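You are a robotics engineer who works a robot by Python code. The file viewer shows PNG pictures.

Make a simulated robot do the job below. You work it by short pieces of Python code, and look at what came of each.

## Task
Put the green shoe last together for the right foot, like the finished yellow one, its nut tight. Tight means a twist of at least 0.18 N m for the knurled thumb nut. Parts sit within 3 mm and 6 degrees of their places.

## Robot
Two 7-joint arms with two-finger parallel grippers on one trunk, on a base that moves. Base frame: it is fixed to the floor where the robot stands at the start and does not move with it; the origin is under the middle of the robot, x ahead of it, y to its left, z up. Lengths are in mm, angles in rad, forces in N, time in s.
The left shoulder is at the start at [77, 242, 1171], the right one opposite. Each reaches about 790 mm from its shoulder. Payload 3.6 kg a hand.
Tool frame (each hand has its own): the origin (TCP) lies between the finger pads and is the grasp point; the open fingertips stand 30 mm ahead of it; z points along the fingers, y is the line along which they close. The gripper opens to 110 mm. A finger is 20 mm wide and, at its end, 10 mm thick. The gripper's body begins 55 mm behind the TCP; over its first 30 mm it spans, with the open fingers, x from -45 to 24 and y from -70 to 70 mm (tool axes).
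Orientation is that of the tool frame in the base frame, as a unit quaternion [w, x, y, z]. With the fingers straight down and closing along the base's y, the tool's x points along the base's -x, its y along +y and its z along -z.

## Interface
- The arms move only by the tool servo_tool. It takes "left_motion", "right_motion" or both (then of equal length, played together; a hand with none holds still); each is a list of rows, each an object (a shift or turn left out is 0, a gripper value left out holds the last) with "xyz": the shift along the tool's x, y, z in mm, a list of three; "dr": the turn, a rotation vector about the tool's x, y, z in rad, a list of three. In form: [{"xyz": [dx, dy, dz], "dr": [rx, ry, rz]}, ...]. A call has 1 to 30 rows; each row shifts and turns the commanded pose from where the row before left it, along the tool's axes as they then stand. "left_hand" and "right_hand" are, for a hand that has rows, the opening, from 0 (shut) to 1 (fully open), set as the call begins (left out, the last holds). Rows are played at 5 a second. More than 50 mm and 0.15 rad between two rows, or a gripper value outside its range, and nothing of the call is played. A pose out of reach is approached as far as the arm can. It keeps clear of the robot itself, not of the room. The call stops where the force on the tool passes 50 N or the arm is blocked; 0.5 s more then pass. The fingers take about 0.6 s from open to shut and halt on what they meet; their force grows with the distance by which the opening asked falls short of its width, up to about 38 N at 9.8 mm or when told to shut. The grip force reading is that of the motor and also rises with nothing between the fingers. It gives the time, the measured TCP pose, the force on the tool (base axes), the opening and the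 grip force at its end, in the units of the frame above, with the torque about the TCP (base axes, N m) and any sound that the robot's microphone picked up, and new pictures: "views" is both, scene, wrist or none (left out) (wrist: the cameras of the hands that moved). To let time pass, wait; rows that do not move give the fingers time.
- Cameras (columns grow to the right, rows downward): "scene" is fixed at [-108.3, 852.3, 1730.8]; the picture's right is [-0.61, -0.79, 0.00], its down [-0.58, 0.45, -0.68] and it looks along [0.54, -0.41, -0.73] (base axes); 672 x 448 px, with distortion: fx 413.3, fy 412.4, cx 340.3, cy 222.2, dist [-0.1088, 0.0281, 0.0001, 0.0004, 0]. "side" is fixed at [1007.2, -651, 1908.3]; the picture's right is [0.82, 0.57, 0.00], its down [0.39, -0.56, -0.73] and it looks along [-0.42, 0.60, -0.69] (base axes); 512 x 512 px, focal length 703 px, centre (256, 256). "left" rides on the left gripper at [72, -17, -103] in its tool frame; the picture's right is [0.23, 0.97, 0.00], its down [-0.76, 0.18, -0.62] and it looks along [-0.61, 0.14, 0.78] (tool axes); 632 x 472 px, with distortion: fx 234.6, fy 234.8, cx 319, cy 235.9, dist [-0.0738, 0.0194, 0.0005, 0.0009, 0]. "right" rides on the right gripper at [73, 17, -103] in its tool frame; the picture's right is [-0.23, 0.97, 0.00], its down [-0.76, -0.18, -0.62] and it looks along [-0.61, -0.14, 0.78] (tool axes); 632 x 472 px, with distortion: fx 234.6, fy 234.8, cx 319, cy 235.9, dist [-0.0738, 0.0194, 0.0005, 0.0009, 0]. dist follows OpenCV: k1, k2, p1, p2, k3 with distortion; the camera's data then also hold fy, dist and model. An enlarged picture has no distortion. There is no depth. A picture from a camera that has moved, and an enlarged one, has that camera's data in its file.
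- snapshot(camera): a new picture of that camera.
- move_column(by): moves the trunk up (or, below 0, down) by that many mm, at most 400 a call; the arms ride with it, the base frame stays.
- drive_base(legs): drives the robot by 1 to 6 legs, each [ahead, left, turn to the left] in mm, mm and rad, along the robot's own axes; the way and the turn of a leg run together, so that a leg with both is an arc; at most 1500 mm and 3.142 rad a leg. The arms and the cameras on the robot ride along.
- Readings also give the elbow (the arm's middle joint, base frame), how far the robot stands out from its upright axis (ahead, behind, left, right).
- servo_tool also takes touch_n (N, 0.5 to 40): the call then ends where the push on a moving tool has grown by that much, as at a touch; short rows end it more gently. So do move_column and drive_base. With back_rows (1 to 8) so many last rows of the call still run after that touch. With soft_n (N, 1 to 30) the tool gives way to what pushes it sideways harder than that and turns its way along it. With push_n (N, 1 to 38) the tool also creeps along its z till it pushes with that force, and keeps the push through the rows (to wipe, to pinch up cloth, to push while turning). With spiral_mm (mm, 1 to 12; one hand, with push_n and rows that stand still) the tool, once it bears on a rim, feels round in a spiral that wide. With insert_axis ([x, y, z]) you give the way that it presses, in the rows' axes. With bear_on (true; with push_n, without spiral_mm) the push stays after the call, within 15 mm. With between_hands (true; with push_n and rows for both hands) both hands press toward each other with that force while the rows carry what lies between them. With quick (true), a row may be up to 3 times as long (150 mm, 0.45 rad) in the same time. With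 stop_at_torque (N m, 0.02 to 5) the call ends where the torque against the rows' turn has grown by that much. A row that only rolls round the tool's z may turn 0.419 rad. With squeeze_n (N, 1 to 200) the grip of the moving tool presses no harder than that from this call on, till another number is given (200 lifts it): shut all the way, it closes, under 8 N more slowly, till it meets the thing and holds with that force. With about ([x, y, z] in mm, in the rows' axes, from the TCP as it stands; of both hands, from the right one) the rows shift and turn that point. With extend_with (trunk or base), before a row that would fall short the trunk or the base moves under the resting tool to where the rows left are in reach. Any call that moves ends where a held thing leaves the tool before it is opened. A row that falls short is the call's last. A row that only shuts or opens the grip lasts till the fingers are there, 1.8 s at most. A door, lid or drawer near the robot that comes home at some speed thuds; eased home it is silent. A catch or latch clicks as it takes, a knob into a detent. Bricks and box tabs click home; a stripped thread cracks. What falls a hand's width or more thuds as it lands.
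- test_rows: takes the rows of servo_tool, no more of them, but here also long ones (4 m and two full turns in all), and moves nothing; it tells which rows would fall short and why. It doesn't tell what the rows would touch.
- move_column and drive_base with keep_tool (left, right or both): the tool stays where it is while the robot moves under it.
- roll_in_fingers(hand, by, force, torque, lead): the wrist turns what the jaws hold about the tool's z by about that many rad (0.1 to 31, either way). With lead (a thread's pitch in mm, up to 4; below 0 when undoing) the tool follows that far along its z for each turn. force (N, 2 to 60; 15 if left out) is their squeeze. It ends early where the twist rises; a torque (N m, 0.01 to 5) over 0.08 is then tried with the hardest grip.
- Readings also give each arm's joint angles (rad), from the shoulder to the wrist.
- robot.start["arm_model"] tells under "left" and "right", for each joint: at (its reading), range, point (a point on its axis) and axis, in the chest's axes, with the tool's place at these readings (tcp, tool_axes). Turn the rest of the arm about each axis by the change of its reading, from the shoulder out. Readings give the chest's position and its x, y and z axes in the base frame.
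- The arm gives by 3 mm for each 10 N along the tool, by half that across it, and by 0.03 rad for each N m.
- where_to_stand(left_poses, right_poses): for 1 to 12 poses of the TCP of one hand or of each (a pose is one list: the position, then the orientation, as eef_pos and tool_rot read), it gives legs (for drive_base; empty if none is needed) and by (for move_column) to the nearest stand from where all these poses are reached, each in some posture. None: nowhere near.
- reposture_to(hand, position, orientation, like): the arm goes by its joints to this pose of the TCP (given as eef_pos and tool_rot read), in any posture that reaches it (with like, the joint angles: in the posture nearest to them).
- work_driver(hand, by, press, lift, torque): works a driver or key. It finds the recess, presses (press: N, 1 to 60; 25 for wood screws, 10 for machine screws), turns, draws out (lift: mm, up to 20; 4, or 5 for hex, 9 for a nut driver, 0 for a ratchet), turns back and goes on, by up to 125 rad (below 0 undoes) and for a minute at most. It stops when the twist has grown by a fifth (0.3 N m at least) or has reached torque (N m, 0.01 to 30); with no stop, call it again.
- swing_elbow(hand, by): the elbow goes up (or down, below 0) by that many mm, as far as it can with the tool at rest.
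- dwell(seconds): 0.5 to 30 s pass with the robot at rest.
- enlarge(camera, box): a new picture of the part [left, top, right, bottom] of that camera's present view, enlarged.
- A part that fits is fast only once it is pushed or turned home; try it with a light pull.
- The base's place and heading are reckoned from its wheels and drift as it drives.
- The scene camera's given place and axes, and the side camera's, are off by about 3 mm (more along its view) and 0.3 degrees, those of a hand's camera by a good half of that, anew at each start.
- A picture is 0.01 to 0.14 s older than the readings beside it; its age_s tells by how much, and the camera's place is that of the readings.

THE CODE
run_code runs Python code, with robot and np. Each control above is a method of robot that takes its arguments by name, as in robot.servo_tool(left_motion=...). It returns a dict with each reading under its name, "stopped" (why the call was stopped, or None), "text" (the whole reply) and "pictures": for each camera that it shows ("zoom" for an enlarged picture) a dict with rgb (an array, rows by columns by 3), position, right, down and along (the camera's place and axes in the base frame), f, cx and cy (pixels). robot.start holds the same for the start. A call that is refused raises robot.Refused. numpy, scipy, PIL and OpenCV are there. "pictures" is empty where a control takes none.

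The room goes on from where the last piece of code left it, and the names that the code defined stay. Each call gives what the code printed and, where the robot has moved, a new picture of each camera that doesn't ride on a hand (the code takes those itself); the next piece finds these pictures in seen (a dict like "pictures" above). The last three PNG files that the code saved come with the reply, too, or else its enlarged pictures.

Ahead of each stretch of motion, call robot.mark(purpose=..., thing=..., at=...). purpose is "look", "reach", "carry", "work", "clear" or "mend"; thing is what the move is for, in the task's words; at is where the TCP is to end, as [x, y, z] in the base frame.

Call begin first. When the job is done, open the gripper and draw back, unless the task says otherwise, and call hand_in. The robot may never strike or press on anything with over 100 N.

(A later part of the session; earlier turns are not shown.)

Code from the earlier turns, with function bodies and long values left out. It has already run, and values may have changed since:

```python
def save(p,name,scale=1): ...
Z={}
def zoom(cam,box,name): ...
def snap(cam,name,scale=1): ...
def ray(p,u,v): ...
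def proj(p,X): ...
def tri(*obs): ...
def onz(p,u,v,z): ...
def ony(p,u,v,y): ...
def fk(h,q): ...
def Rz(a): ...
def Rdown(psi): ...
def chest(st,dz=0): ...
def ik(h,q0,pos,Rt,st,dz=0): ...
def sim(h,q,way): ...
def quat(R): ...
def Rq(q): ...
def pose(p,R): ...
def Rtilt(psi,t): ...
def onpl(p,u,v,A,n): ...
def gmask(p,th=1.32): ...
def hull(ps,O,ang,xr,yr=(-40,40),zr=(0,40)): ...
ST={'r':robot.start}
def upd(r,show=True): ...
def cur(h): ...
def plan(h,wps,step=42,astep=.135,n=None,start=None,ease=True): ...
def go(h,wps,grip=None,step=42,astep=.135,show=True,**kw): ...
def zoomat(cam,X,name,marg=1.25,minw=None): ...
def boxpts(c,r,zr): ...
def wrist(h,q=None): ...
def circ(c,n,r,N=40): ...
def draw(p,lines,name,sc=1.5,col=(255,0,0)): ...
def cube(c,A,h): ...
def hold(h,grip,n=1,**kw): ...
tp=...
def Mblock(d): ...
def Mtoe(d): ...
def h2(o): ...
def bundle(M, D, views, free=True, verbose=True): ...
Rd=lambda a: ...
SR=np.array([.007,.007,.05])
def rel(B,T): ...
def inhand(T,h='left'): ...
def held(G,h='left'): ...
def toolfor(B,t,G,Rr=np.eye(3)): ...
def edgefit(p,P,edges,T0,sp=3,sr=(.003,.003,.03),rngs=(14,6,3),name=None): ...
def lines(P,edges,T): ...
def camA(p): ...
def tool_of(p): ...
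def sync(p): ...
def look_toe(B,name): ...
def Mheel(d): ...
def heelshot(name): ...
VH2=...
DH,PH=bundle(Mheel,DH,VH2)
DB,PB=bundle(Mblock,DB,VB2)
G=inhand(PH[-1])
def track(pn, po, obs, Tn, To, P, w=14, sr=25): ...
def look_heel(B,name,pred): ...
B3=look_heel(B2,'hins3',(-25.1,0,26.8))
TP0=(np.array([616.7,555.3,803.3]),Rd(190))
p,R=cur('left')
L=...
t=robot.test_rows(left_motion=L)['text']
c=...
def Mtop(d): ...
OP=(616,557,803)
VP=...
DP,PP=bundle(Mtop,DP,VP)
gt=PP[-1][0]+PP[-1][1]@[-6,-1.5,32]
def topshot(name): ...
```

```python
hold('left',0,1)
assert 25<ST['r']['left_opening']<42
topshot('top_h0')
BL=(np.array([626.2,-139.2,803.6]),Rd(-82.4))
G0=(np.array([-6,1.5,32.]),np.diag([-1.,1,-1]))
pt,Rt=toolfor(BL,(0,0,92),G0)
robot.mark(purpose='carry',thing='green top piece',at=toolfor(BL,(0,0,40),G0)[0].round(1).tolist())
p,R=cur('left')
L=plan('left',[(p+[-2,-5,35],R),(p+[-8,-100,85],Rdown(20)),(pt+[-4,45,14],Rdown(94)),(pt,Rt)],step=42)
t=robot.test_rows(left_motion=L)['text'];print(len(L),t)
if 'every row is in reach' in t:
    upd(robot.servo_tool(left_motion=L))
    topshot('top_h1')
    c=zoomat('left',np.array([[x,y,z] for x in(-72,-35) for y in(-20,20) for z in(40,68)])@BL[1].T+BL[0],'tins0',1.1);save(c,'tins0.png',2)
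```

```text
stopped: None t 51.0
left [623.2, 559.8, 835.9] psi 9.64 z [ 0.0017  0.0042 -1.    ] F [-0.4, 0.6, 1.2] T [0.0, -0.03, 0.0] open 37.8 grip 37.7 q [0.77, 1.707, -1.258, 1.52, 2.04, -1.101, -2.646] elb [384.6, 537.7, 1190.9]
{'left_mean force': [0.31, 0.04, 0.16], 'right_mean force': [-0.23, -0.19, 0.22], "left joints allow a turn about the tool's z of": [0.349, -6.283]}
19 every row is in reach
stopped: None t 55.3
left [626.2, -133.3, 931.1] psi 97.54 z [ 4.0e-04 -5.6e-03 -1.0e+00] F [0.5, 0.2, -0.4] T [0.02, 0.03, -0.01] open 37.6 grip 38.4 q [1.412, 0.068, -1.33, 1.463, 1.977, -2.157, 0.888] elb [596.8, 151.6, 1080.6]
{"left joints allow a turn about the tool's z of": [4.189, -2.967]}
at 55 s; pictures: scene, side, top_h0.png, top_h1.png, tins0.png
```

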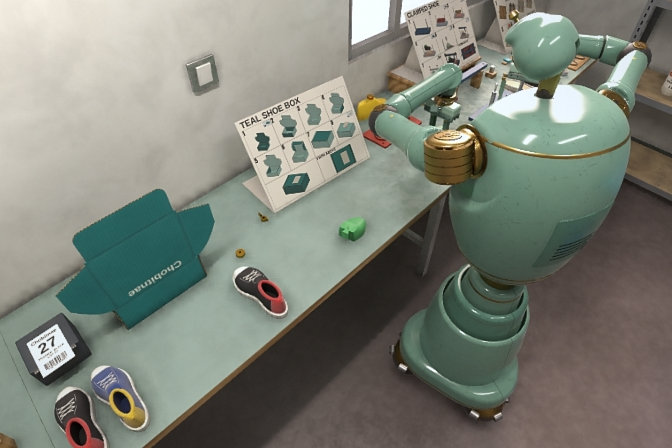

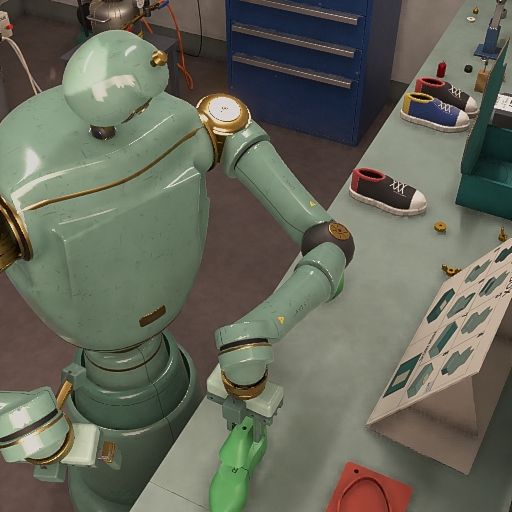

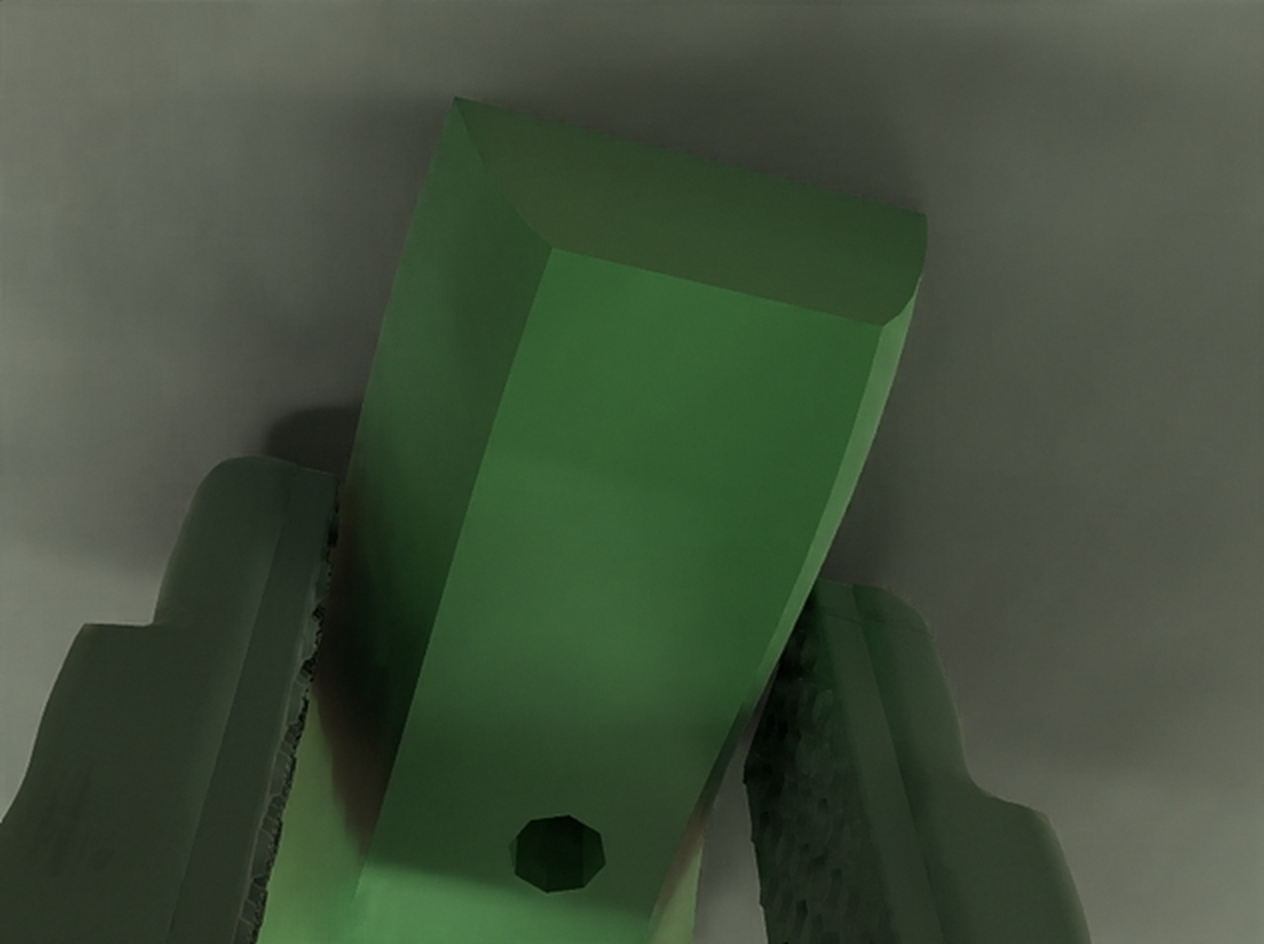

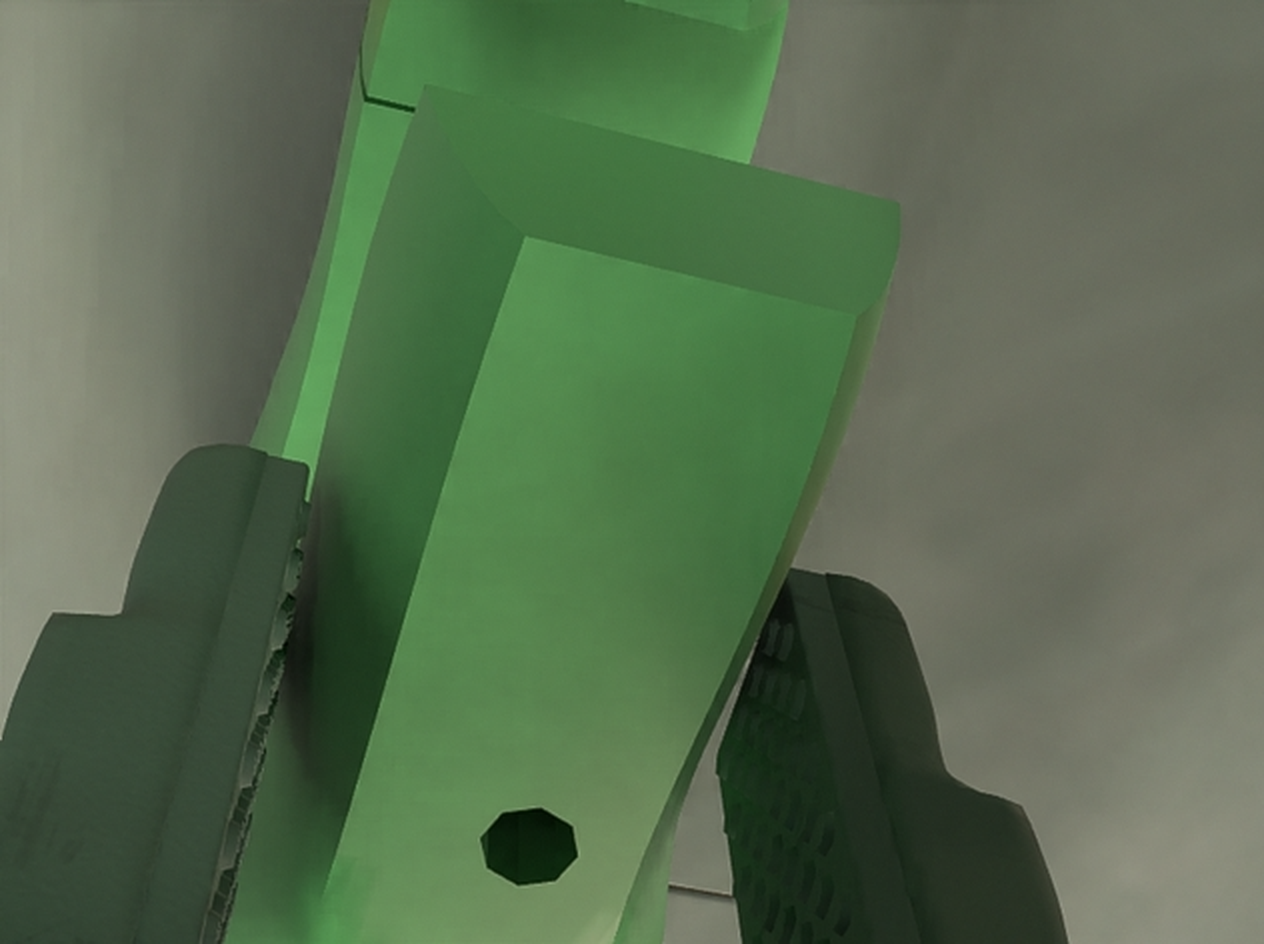

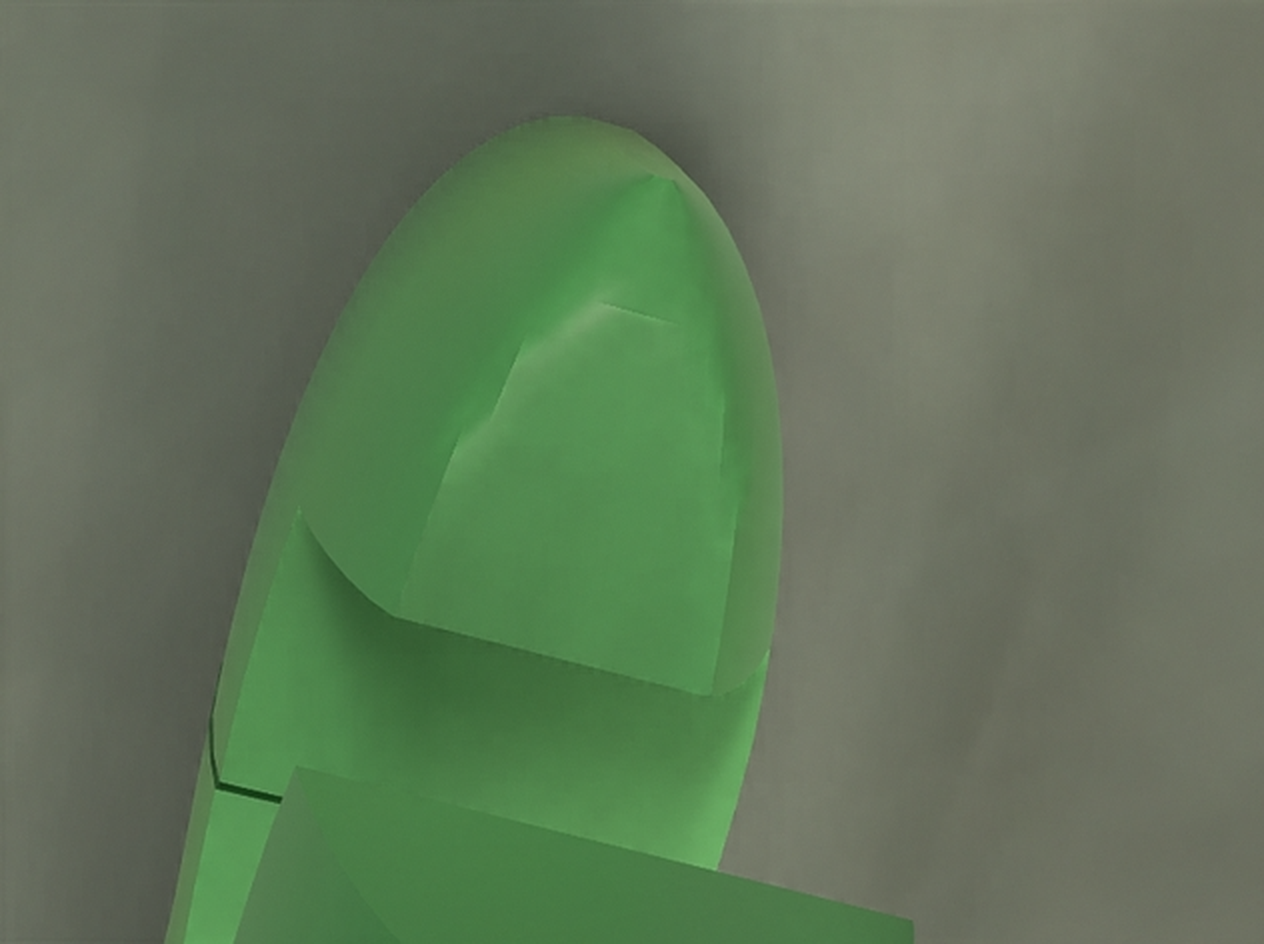

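```python
def Mheel2(d):
    P=Mheel(d)
    for g in '+-':P['st'+g]=(d['xu'],d['s'+g],d['H'])
    return P
DH2={**DH,'s+':17.8,'s-':-18}
VH3=[(p,dict(o),*r) for p,o,*r in VH2];VH3[5][1].update(h2({'st+':(484,558),'st-':(837,634)}));VH3[1][1].update({'st+':(335,260)});VH3[2][1].update({'st+':(354,230)});VH3[4][1].update({'st-':(218,244)});VH3[0][1].update({'st-':(256,237)})
OH0=h2({'up-':(398,617),'up+':(712,696),'st-':(299,508),'st+':(768,650),'top-':(219,781),'back':(662,176)})
VH3.append((Z['tins0'],OH0,BL[0]+BL[1]@[-25.1,0,0],BL[1],3,np.array([.004,.004,.03])))
DH2,PH=bundle(Mheel2,DH2,VH3);HL=PH[-1]
VP2=VP+[(Z['top_l3'],h2({'hole':(539,846),'up-':(538,233),'up+':(871,313),'bot-':(436,74),'bot+':(914,195)}),(617,556,803.3),Rd(190),np.array([3,3,1]),np.array([.004,.004,.03])),
(Z['top_h0'],h2({'hole':(557.5,854),'up-':(553,247),'up+':(882,326),'bot-':(456,96),'bot+':(926,215)}),(617,556,803.3),Rd(190),np.array([3,3,1]),np.array([.004,.004,.03])),
(Z['top_h1'],h2({'hole':(529,847),'up-':(526,236),'up+':(856,315),'bot-':(426,84),'bot+':(900,203)}),tp('left',G0[0]),BL[1],3,np.array([.006,.006,.03]))]
DP,PP=bundle(Mtop,DP,VP2);sync(Z['top_h1']);G=inhand(PP[-1]);print(G[0])
ls=Z['last_side']
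_,(Bs,)=bundle(Mblock,DB,[(ls,{'stud':(284,131),'ti-':(238,222),'ti+':(298,250),'ttop-':(181,235),'ttop+':(305,291),'hi+':(333,185),'htop+':(372,166),'htop-':(264,118)},(626.6,-138.2,802.6),BL[1],2,np.array([.003,.003,.03]))],free=False)
for uv,z in [((321,34),67.5),((378,58),67.5),((301,73),39.4),((398,114),39.4)]:
    print(Bs[1].T@(onpl(ls,*uv,Bs[0]+Bs[1]@[0,0,z],Bs[1][:,2])-Bs[0]))
rel(HL,PP[-1]);
```

```text
[510.32 458.94 800.79] yaw 49.66 up [-0.0117  0.0076  0.9999] rms 0.79 max 1.4 sig [0.997 2.256 2.22  0.004 0.003 0.004]
[514.66 456.87 798.07] yaw 50.32 up [ 0.0036 -0.0047  1.    ] rms 0.71 max 1.4 sig [1.491 0.929 2.189 0.003 0.004 0.004]
[512.23 456.84 801.64] yaw 50.30 up [-6.0e-04 -4.2e-03  1.0e+00] rms 0.62 max 1.9 sig [0.604 0.171 1.066 0.003 0.003 0.003]
[511.19 459.16 804.57] yaw 49.91 up [ 1.0e-04 -5.3e-03  1.0e+00] rms 0.89 max 2.2 sig [0.302 0.127 0.777 0.003 0.003 0.003]
[512.3  454.29 803.6 ] yaw 49.56 up [0.0047 0.005  1.    ] rms 0.58 max 1.4 sig [0.171 0.823 0.716 0.004 0.003 0.004]
[512.88 456.3  803.72] yaw 50.09 up [-0.0049  0.0026  1.    ] rms 0.40 max 0.9 sig [0.116 0.166 0.512 0.003 0.003 0.003]
[512.62 457.66 803.28] yaw 50.72 up [-0.0029 -0.0039  1.    ] rms 0.32 max 0.7 sig [0.091 0.16  0.356 0.002 0.002 0.002]
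[ 618.13 -109.12  863.91] yaw -81.69 up [-1.1e-03 -2.0e-04  1.0e+00] rms 0.33 max 0.8 sig [0.092 0.161 0.356 0.003 0.002 0.002]
[ 621.5  -115.02  803.62] yaw -83.00 up [-0.0027  0.0164  0.9999] rms 1.90 max 4.8 sig [0.176 0.205 0.641 0.003 0.003 0.003]
{'t+': 18.79, 't-': -20.68, 'b+': 21.27, 'b-': -23.27, 'H': 39.33, 'dt': 12.21, 'wt': 10.48, 'z1': 38.82, 'z0': 13.57, 'xu': -19.78, 'u+': 10.12, 'u-': -10.85, 'zu': 67.23, 'xb': -45.37, 'yb': -0.4, 'zb': 62.07, 's+': 17.65, 's-': -18.36}
[615.46 556.35 803.15] yaw -169.93 up [0.0016 0.0013 1.    ] rms 0.37 max 0.6 sig [0.845 2.662 2.412 0.007 0.006 0.009]
[615.42 557.84 802.33] yaw -170.38 up [ 5.4e-03 -2.0e-04  1.0e+00] rms 0.36 max 0.7 sig [2.254 0.906 2.732 0.006 0.006 0.007]
[615.83 556.08 803.19] yaw -169.62 up [ 0.0011 -0.0012  1.    ] rms 0.48 max 0.8 sig [1.222 0.563 1.324 0.007 0.006 0.006]
[617.1  555.87 803.03] yaw -170.47 up [-1.5e-03  2.0e-04  1.0e+00] rms 0.32 max 0.5 sig [0.259 0.227 0.631 0.005 0.004 0.004]
[617.1  557.21 803.47] yaw -170.46 up [-2.8e-03 -2.0e-04  1.0e+00] rms 0.23 max 0.5 sig [0.24  0.17  0.439 0.003 0.003 0.003]
[615.73 555.96 802.74] yaw -170.41 up [8.e-04 6.e-04 1.e+00] rms 0.12 max 0.2 sig [0.241 0.169 0.442 0.003 0.003 0.003]
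[ 628.1  -141.31  897.6 ] yaw -82.46 up [-0.001   0.0062  1.    ] rms 0.22 max 0.4 sig [0.177 0.251 0.467 0.003 0.004 0.003]
{'H': 27.66, 'xb': -44.63, 'u+': 10.27, 'u-': -10.73, 'b+': 17.81, 'b-': -18.16}
[-7.11468343  0.94309082 32.18189009]
[ 625.87 -138.55  803.56] yaw -81.65 up [-1.1e-03  3.0e-04  1.0e+00] rms 0.57 max 1.1 sig [0.58  0.768 1.566 0.003 0.003 0.004]
[-45.35811074 -10.01361587  67.47203045]
[-45.46401144  10.6202962   67.45063163]
[-45.38657154 -17.72200141  39.38003903]
[-45.718635    17.9036319   39.44316498]
rel [28.45  3.41 93.52] deg [-0.03  0.59  0.54]
at 55 s; pictures: none, as the robot has not moved
```

```python
DH2,_=bundle(Mheel2,DH2,VH3[:-1],verbose=False);print({k:round(float(v),2) for k,v in DH2.items()})
for drop in [['back'],['st+'],['back','st+'],['up+']]:
    o={k:v for k,v in OH0.items() if k not in drop}
    _,(HL,)=bundle(Mheel2,DH2,[(Z['tins0'],o,BL[0]+BL[1]@[-25.1,0,0],BL[1],np.array([3,3,1]),np.array([.004,.004,.03]))],free=False)
    print(drop,{k:((proj(Z['tins0'],HL[0]+HL[1]@Mheel2(DH2)[k])[0]-OH0[k])*2).round(1).tolist() for k in OH0});rel(HL,PP[-1])
```

```text
{'t+': 18.78, 't-': -20.65, 'b+': 21.27, 'b-': -23.24, 'H': 39.36, 'dt': 12.2, 'wt': 10.47, 'z1': 38.85, 'z0': 13.57, 'xu': -19.84, 'u+': 10.17, 'u-': -10.85, 'zu': 67.37, 'xb': -45.28, 'yb': -0.0, 'zb': 62.26, 's+': 17.68, 's-': -18.21}
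[ 621.3  -115.24  803.03] yaw -83.45 up [6.000e-04 1.640e-02 9.999e-01] rms 1.78 max 3.7 sig [0.151 0.172 0.49  0.002 0.003 0.003]
['back'] {'up-': [-1.1, -2.1], 'up+': [-1.5, 7.3], 'st-': [3.4, 0.8], 'st+': [1.0, -7.1], 'top-': [-1.6, 0.3], 'back': [13.7, 12.5]}
rel [28.2   3.56 94.14] deg [0.16 0.57 1.  ]
[ 621.33 -113.87  803.51] yaw -81.74 up [0.0056 0.0017 1.    ] rms 0.87 max 2.0 sig [0.166 0.203 0.416 0.003 0.003 0.003]
['st+'] {'up-': [-3.9, -0.2], 'up+': [0.0, -0.9], 'st-': [-0.1, -1.3], 'st+': [4.3, -24.3], 'top-': [2.4, 1.4], 'back': [1.9, 1.0]}
rel [28.22  2.21 94.08] deg [ 0.34 -0.31 -0.72]
[ 621.28 -114.1   803.37] yaw -82.14 up [0.0057 0.004  1.    ] rms 0.67 max 1.3 sig [0.168 0.247 0.603 0.003 0.003 0.004]
['back', 'st+'] {'up-': [-2.6, -0.4], 'up+': [0.3, 1.1], 'st-': [1.0, -1.3], 'st+': [3.8, -20.8], 'top-': [1.7, 0.7], 'back': [5.5, 3.7]}
rel [28.18  2.46 94.16] deg [ 0.36 -0.18 -0.32]
[ 621.52 -114.88  804.03] yaw -82.88 up [-0.0059  0.0136  0.9999] rms 2.58 max 5.2 sig [0.149 0.172 0.406 0.003 0.003 0.002]
['up+'] {'up-': [-7.0, -1.9], 'up+': [-4.2, 5.2], 'st-': [0.3, 1.3], 'st+': [2.1, -10.4], 'top-': [-2.4, 2.8], 'back': [6.4, 6.7]}
rel [28.37  3.65 93.17] deg [-0.22  0.45  0.42]
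at 55 s; pictures: none, as the robot has not moved
```

```python
OH0.pop('st+')
_,(HL,)=bundle(Mheel2,DH2,[(Z['tins0'],OH0,BL[0]+BL[1]@[-25.1,0,0],BL[1],np.array([3,3,1]),np.array([.003,.003,.006]))],free=False)
def blk(HL): R=HL[1]@Rd(-.2);return HL[0]-R@[-25.4,.4,0],R
B=blk(HL);rel(B,held(G))
def look_top(B,name,pred):
    c=zoomat('left',np.array([[x,y,z] for x in(-72,-35) for y in(-20,20) for z in(40,68)])@BL[1].T+BL[0],name,1.1);sync(c);save(c,name+'.png',2)
    H0=(held(G)[0]-B[1]@(np.array(pred)-[-25.4,.4,0]),B[1]@Rd(.2))
    o=track(c,Z['tins0'],OH0,H0,HL,Mheel2(DH2),w=12,sr=18);print(list(o))
    _,(Hn,)=bundle(Mheel2,DH2,[(c,o,*H0,np.array([3,3,1]),np.array([.003,.003,.006]))],free=False)
    B=blk(Hn);rel(B,held(G));return B
go('left',[toolfor(B,(0.3,0,83.5),G)],step=4)
B1=look_top(B,'tins1',(0.3,0,83.5))
```

```text
[ 621.39 -113.89  803.6 ] yaw -81.85 up [0.0035 0.0019 1.    ] rms 0.95 max 2.2 sig [0.144 0.174 0.409 0.002 0.002 0.002]
rel [ 2.82  2.9  93.97] deg [ 0.22 -0.28 -0.4 ]
stopped: None t 56.6
left [625.0, -132.0, 919.9] psi 98.19 z [-0.0087  0.0022 -1.    ] F [0.7, -0.3, 0.0] T [0.03, 0.0, 0.0] open 37.6 grip 37.8 q [1.389, 0.077, -1.34, 1.468, 1.96, -2.145, 0.887] elb [595.7, 154.4, 1074.0]
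{"left joints allow a turn about the tool's z of": [4.189, -2.967]}
['up-']
[ 622.22 -113.77  803.48] yaw -81.85 up [0.0035 0.0018 1.    ] rms 0.01 max 0.0 sig [0.263 0.333 0.997 0.003 0.003 0.006]
rel [-1.82  0.43 83.46] deg [-0.11  0.24  0.01]
at 57 s; pictures: scene, side, tins1.png
```

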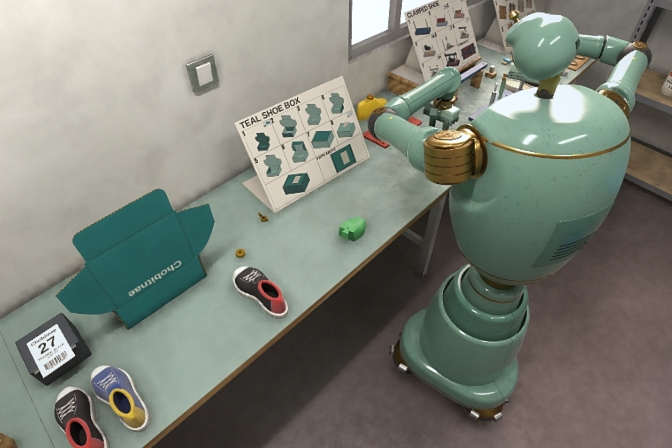

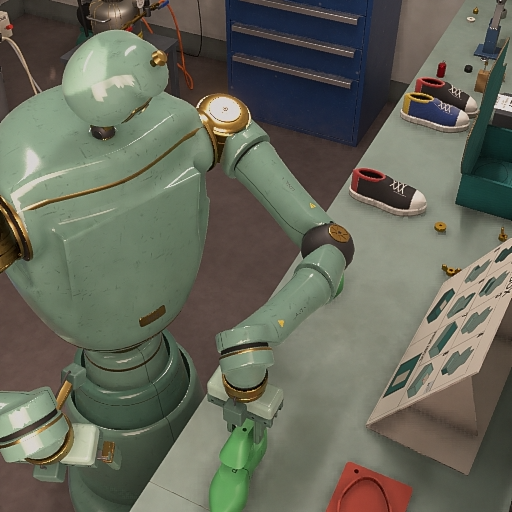

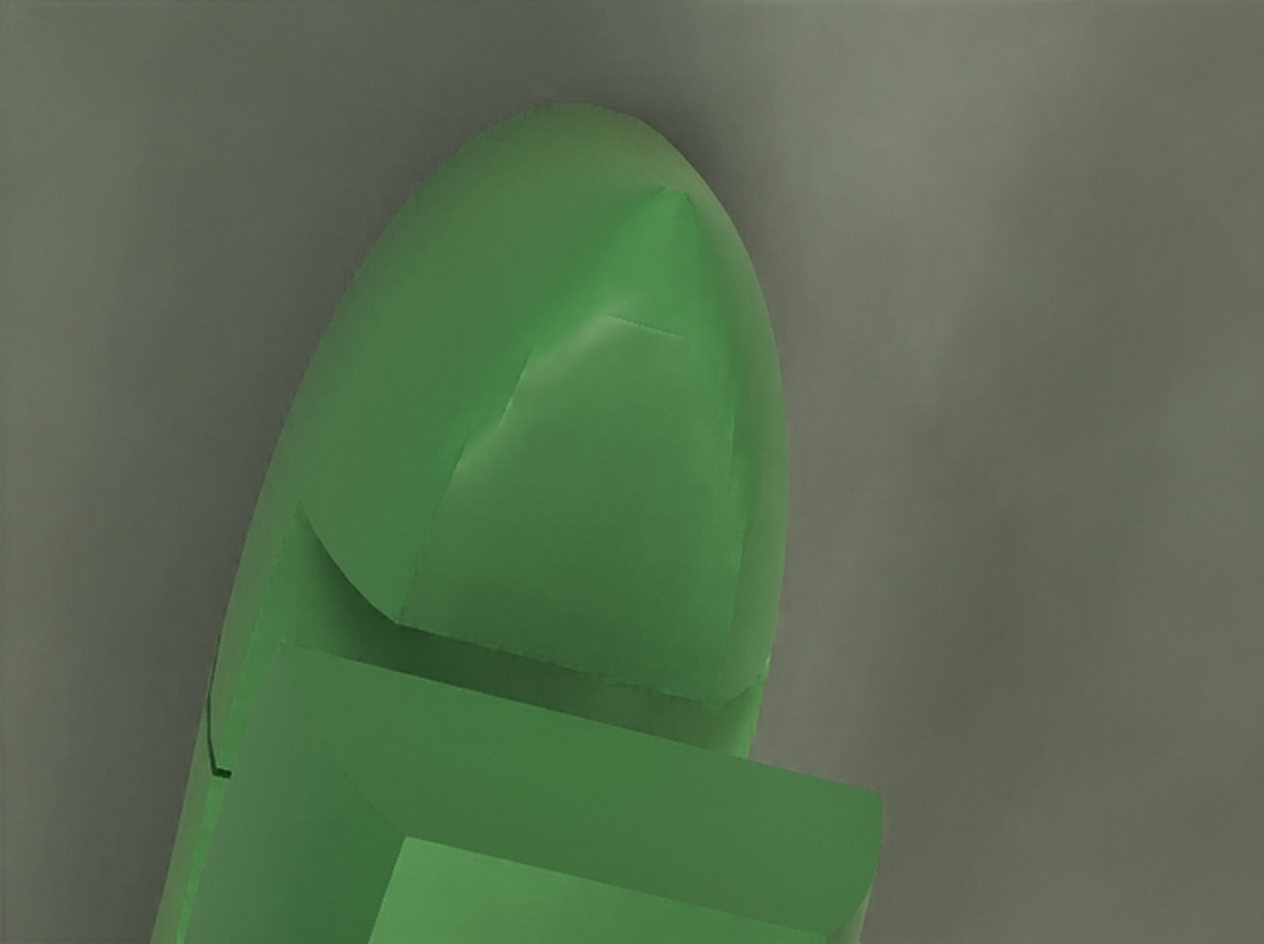

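```python
OH0=h2({'up-':(399,622),'up+':(722,703),'st-':(300,501),'top-':(217,768),'back':(675,189)})
_,(HL,)=bundle(Mheel2,DH2,[(Z['tins1'],OH0,*HL,np.array([3,3,1]),np.array([.003,.003,.006]))],free=False)
Z['tins0_old']=Z['tins0'];Z['tins0']=Z['tins1']
B1=blk(HL);t,r=rel(B1,held(G))
print('in-hand check',[(proj(Z['tins1'],held(G)[0]+held(G)[1]@Mtop(DP)[k])[0]*2+.5).round() for k in('bot-','bot+','up-')])
assert abs(t[0]+1.8)<.8 and abs(t[1])<1.2
p,R=cur('left')
go('left',[(p+B1[1]@[(0-t[0])*.85,-t[1]*.8,82.3-t[2]],R)],step=3)
B2=look_top(B1,'tins2',(0,0,82.3))
```

```text
[ 621.75 -113.64  804.43] yaw -81.76 up [0.0065 0.0033 1.    ] rms 0.74 max 1.5 sig [0.145 0.178 0.389 0.002 0.002 0.002]
rel [-1.54  0.58 82.48] deg [ 0.07  0.31 -0.08]
in-hand check [array([280., 643.]), array([881., 793.]), array([406., 836.])]
stopped: None t 57.0
left [623.0, -132.1, 917.8] psi 98.19 z [-7.2e-03  9.0e-04 -1.0e+00] F [-0.1, 0.5, 0.3] T [-0.02, -0.02, -0.01] open 37.6 grip 38.0 q [1.388, 0.073, -1.34, 1.463, 1.957, -2.143, 0.885] elb [598.1, 153.1, 1074.0]
{"left joints allow a turn about the tool's z of": [4.189, -2.967]}
['up-', 'up+', 'top-']
[ 621.08 -114.06  804.39] yaw -82.27 up [0.007  0.0036 1.    ] rms 0.46 max 0.7 sig [0.169 0.247 0.6   0.003 0.003 0.003]
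rel [-0.82  0.81 81.78] deg [0.01 0.33 0.41]
at 57 s; pictures: scene, side, tins2.png
```

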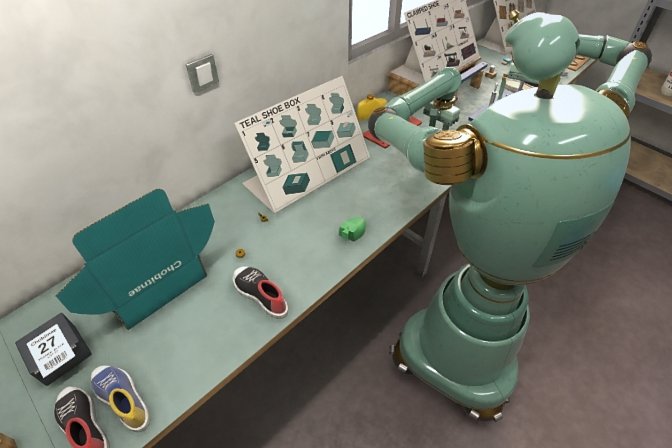

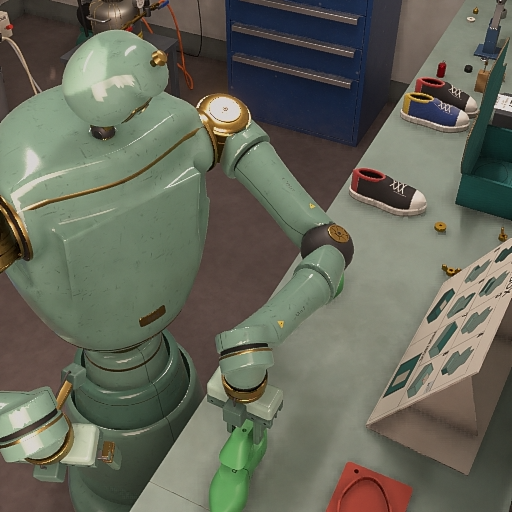

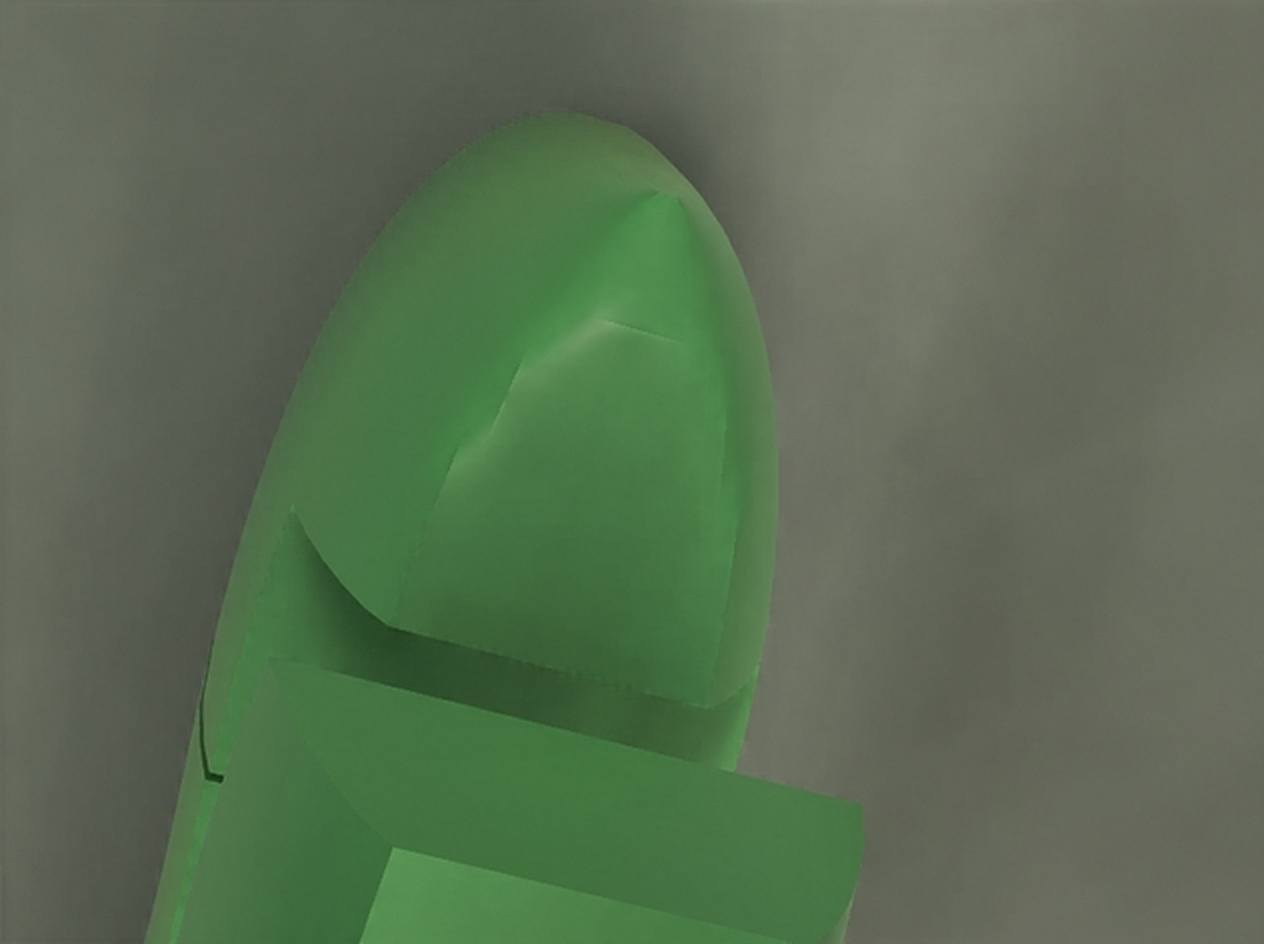

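```python
p,R=cur('left');p1=p+BL[1]@[.8,-.55,-.8]
L=plan('left',[(p1,R)],n=1)+plan('left',[(p1+BL[1]@[.3,0,-12],R),(p1+BL[1]@[.2,0,-44],R)],step=3.8,start=(p1,R))
upd(robot.servo_tool(left_motion=L,touch_n=4))
c=zoomat('left',tp('left',[[x,y,z] for x in(-14,58) for y in(-22,22) for z in(0,33)]),'tins3',1.0);sync(c);save(c,'tins3.png',2);rel(B2,held(G))
zoom('side',[190,415,287,512],'b')
```

```text
stopped: stopped in row 8 (left hand): the force on the tool changed by as much as was asked; the commanded pose now lies on the row's line, as far along as the tool got t 59.1
left [621.9, -133.6, 901.5] psi 98.03 z [-0.0087  0.0022 -1.    ] F [0.9, 0.5, -0.2] T [-0.02, -0.01, 0.0] open 37.6 grip 37.6 q [1.349, 0.065, -1.347, 1.443, 1.899, -2.112, 0.853] elb [592.1, 149.5, 1065.7]
{"left joints allow a turn about the tool's z of": [4.014, -2.269], 'stopped in row 8 (left hand)': "the force on the tool changed by as much as was asked; the commanded pose now lies on the row's line, as far along as the tool got"}
rel [ 1.4  -1.49 62.91] deg [0.1  0.31 0.31]
at 59 s; pictures: scene, side, tins3.png, b.png
```

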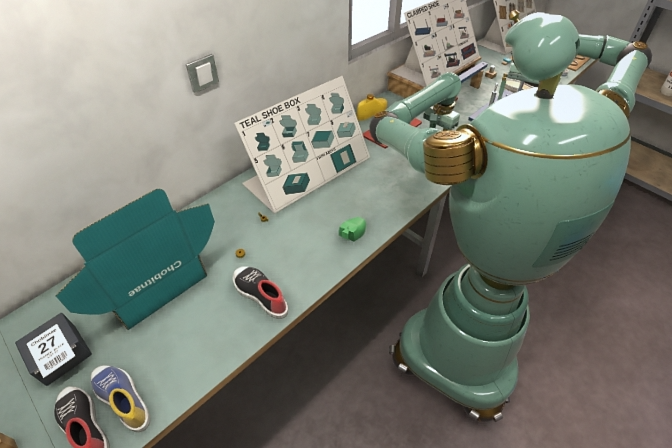

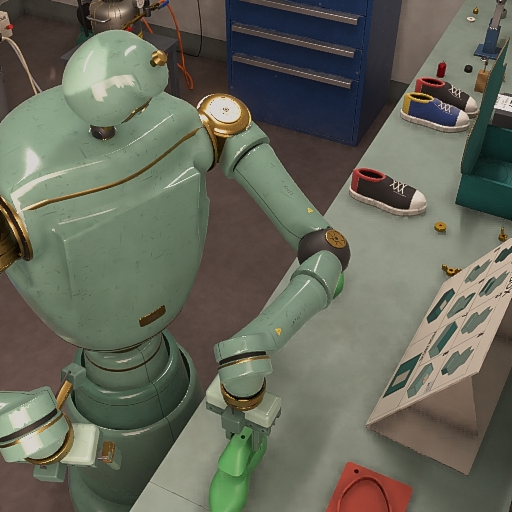

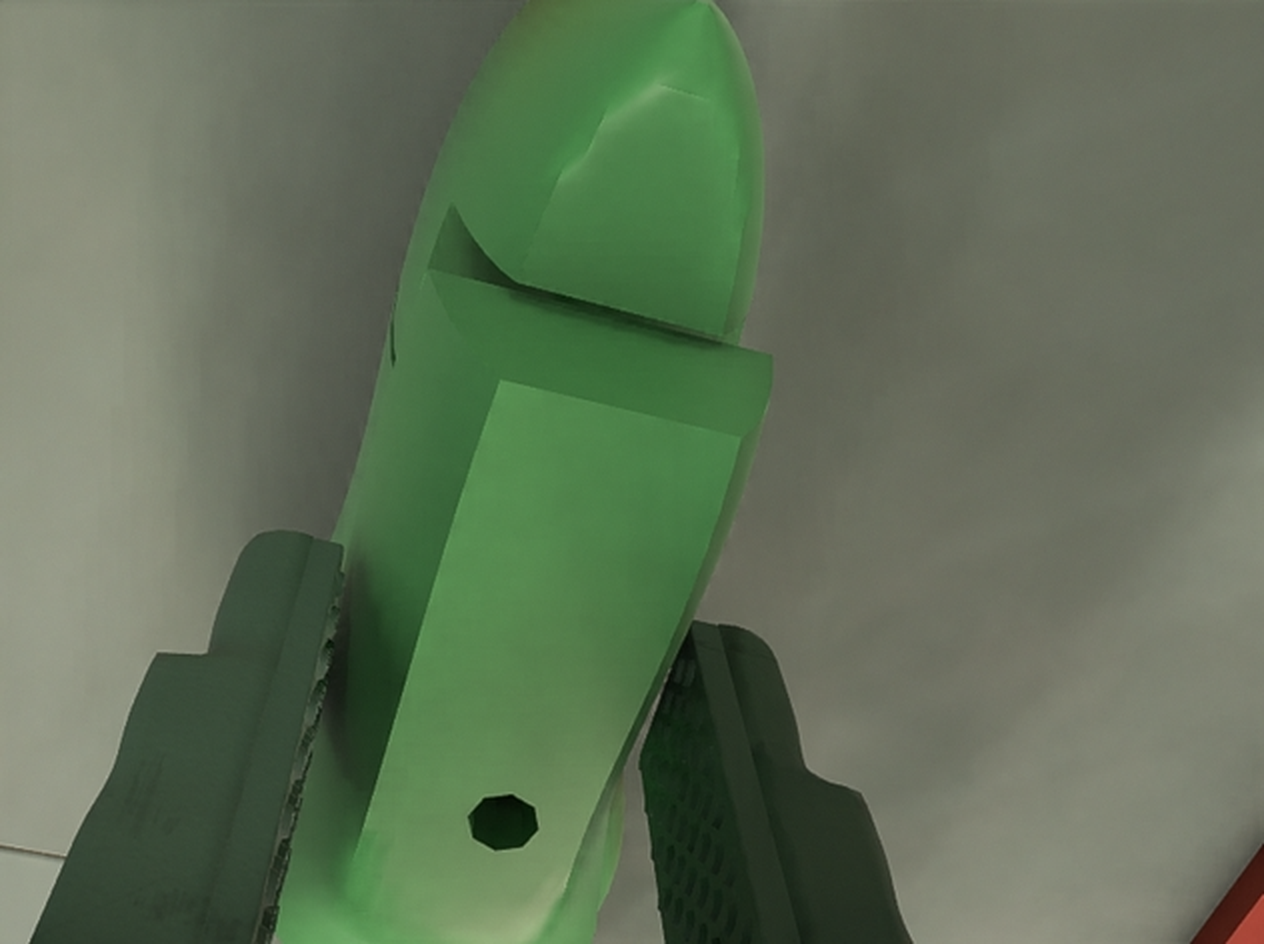

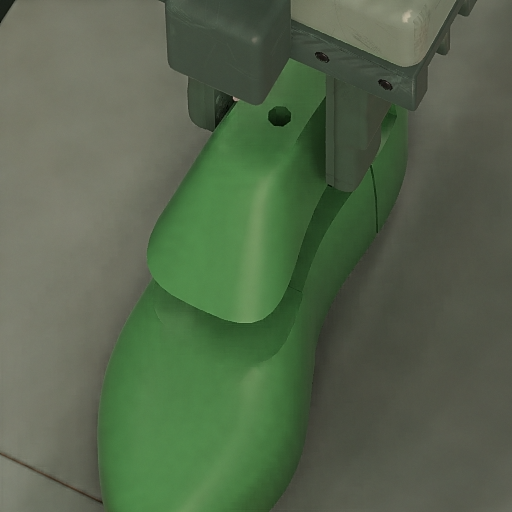

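```python
c=zoomat('left',np.array([[x,y,z] for x in(-72,-35) for y in(-20,20) for z in(40,68)])@BL[1].T+BL[0],'tins4',1.1);sync(c);save(c,'tins4.png',2)
o=h2({'up-':(521,282),'up+':(724,335),'st-':(452,204),'back':(707,4)})
_,(Hn,)=bundle(Mheel2,DH2,[(Z['tins3'],o,*HL,np.array([3,3,1.5]),np.array([.003,.003,.006]))],free=False)
rel(blk(Hn),held(G));rel(Hn,held(G))
print('in-hand check',[(proj(Z['tins3'],held(G)[0]+held(G)[1]@Mtop(DP)[k])[0]*2+.5).round() for k in('bot-','bot+','up-','hole')])
for z in(90,91,92,93):print(z,Bs[1].T@(onpl(Z['b'],280,116,Bs[0]+Bs[1]@[0,0,z],Bs[1][:,2])-Bs[0]))
zoom('side',[225,418,265,458],'a')
zoomat('right',boxpts((626,-139),40,(803,900)),'c',1.0);
```

```text
[ 620.62 -114.63  803.83] yaw -82.12 up [0.0072 0.0055 1.    ] rms 0.85 max 1.2 sig [0.217 0.21  0.594 0.003 0.003 0.004]
rel [ 1.   -1.06 63.42] deg [0.13 0.41 0.17]
rel [26.4  -1.56 63.42] deg [ 0.13  0.41 -0.03]
in-hand check [array([429., 269.]), array([772., 355.]), array([501., 380.]), array([503., 823.])]
90 [ 0.20984402 -1.21021379 90.04084989]
91 [ 0.86203663 -0.90050748 91.04021309]
92 [ 1.41528843 -0.57628512 92.03960906]
93 [ 1.96854023 -0.25206276 93.03900503]
at 59 s; pictures: tins4.png, a.png, c.png
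```

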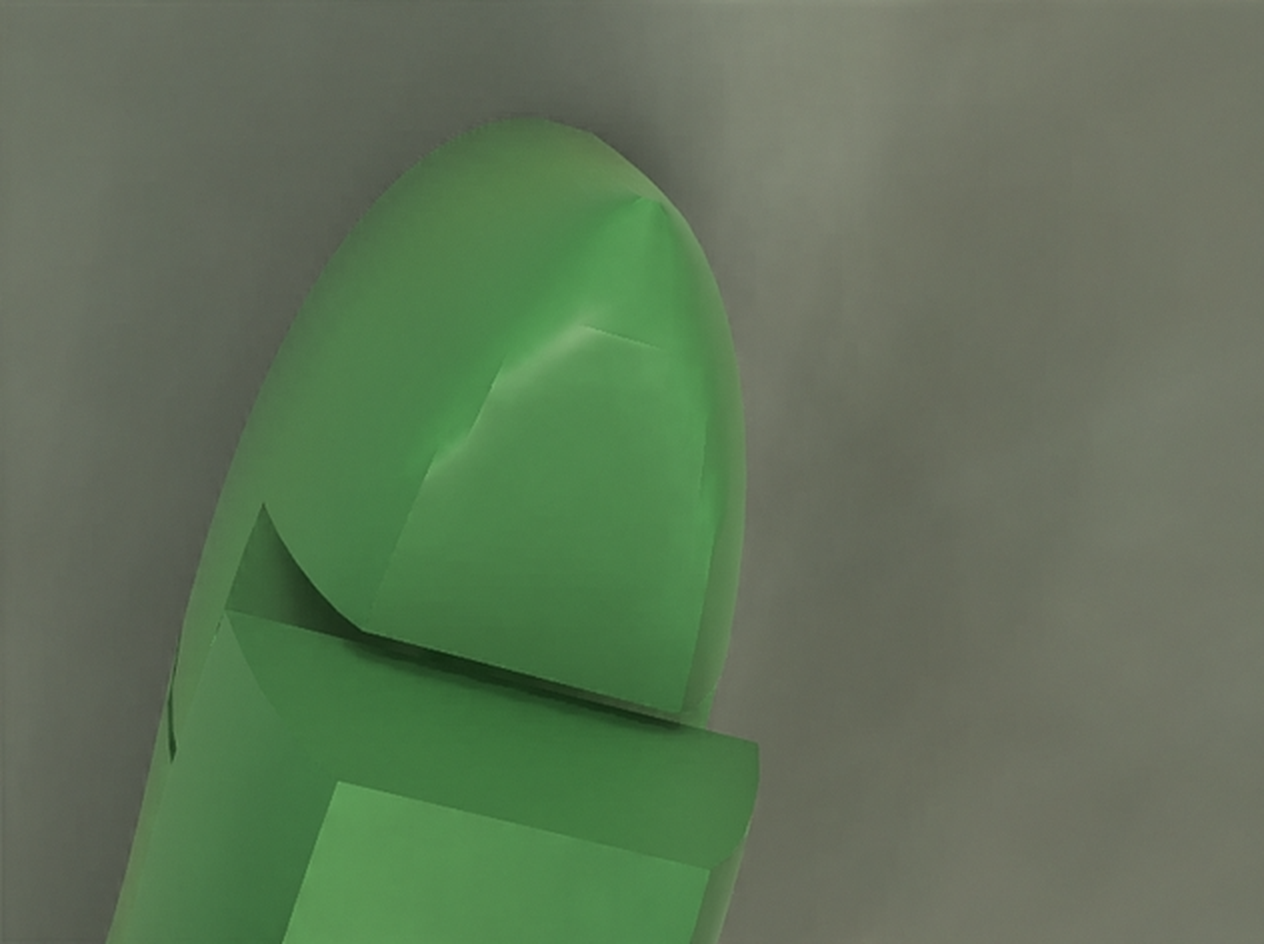

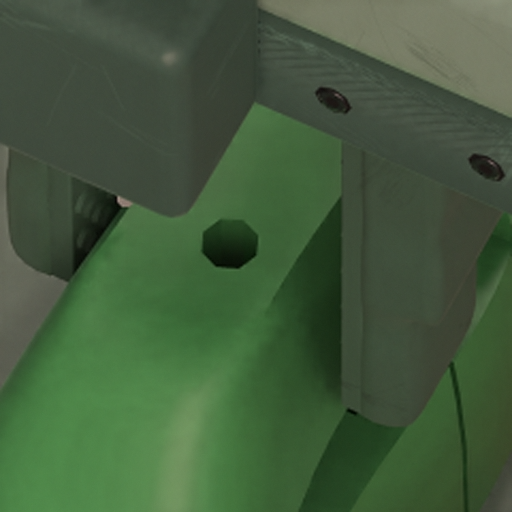

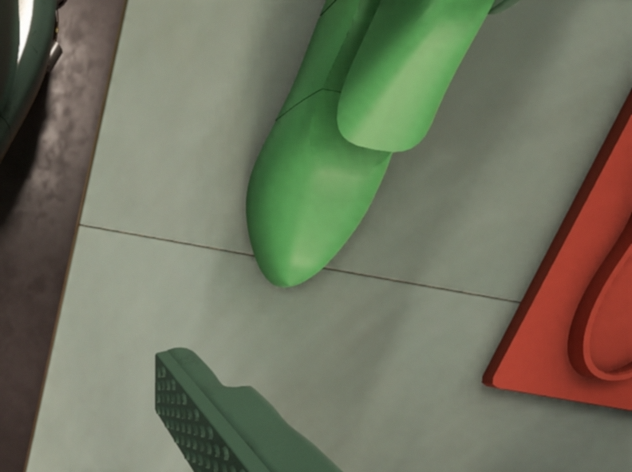

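```python
p,R=cur('left');p1=p+BL[1]@[-.85,.95,0]
L=plan('left',[(p1,R)],n=1)+plan('left',[(p1+BL[1]@[0,0,-1.2],R)],n=1,start=(p1,R))+plan('left',[(p1+BL[1]@[0,0.2,-26.5],R)],step=3.8,start=(p1+[0,0,-1.2],R))
upd(robot.servo_tool(left_motion=L,touch_n=5))
c=zoomat('left',tp('left',[[x,y,z] for x in(-14,68) for y in(-22,22) for z in(-8,33)]),'tins5',1.0);sync(c);save(c,'tins5.png',2);rel(B2,held(G))
zoom('side',[190,415,287,512],'b')
```

```text
stopped: stopped in row 4 (left hand): the force on the tool changed by as much as was asked; the commanded pose now lies on the row's line, as far along as the tool got t 60.5
left [624.0, -133.0, 898.4] psi 98.03 z [-0.0087  0.0022 -1.    ] F [0.3, -0.2, 0.1] T [0.0, 0.01, -0.03] open 37.6 grip 37.8 q [1.349, 0.066, -1.347, 1.438, 1.895, -2.108, 0.845] elb [592.4, 153.7, 1063.5]
{"left joints allow a turn about the tool's z of": [4.014, -2.269], 'stopped in row 4 (left hand)': "the force on the tool changed by as much as was asked; the commanded pose now lies on the row's line, as far along as the tool got"}
rel [ 0.33  0.95 61.82] deg [0.1  0.31 0.44]
at 60 s; pictures: scene, side, tins5.png, b.png
```

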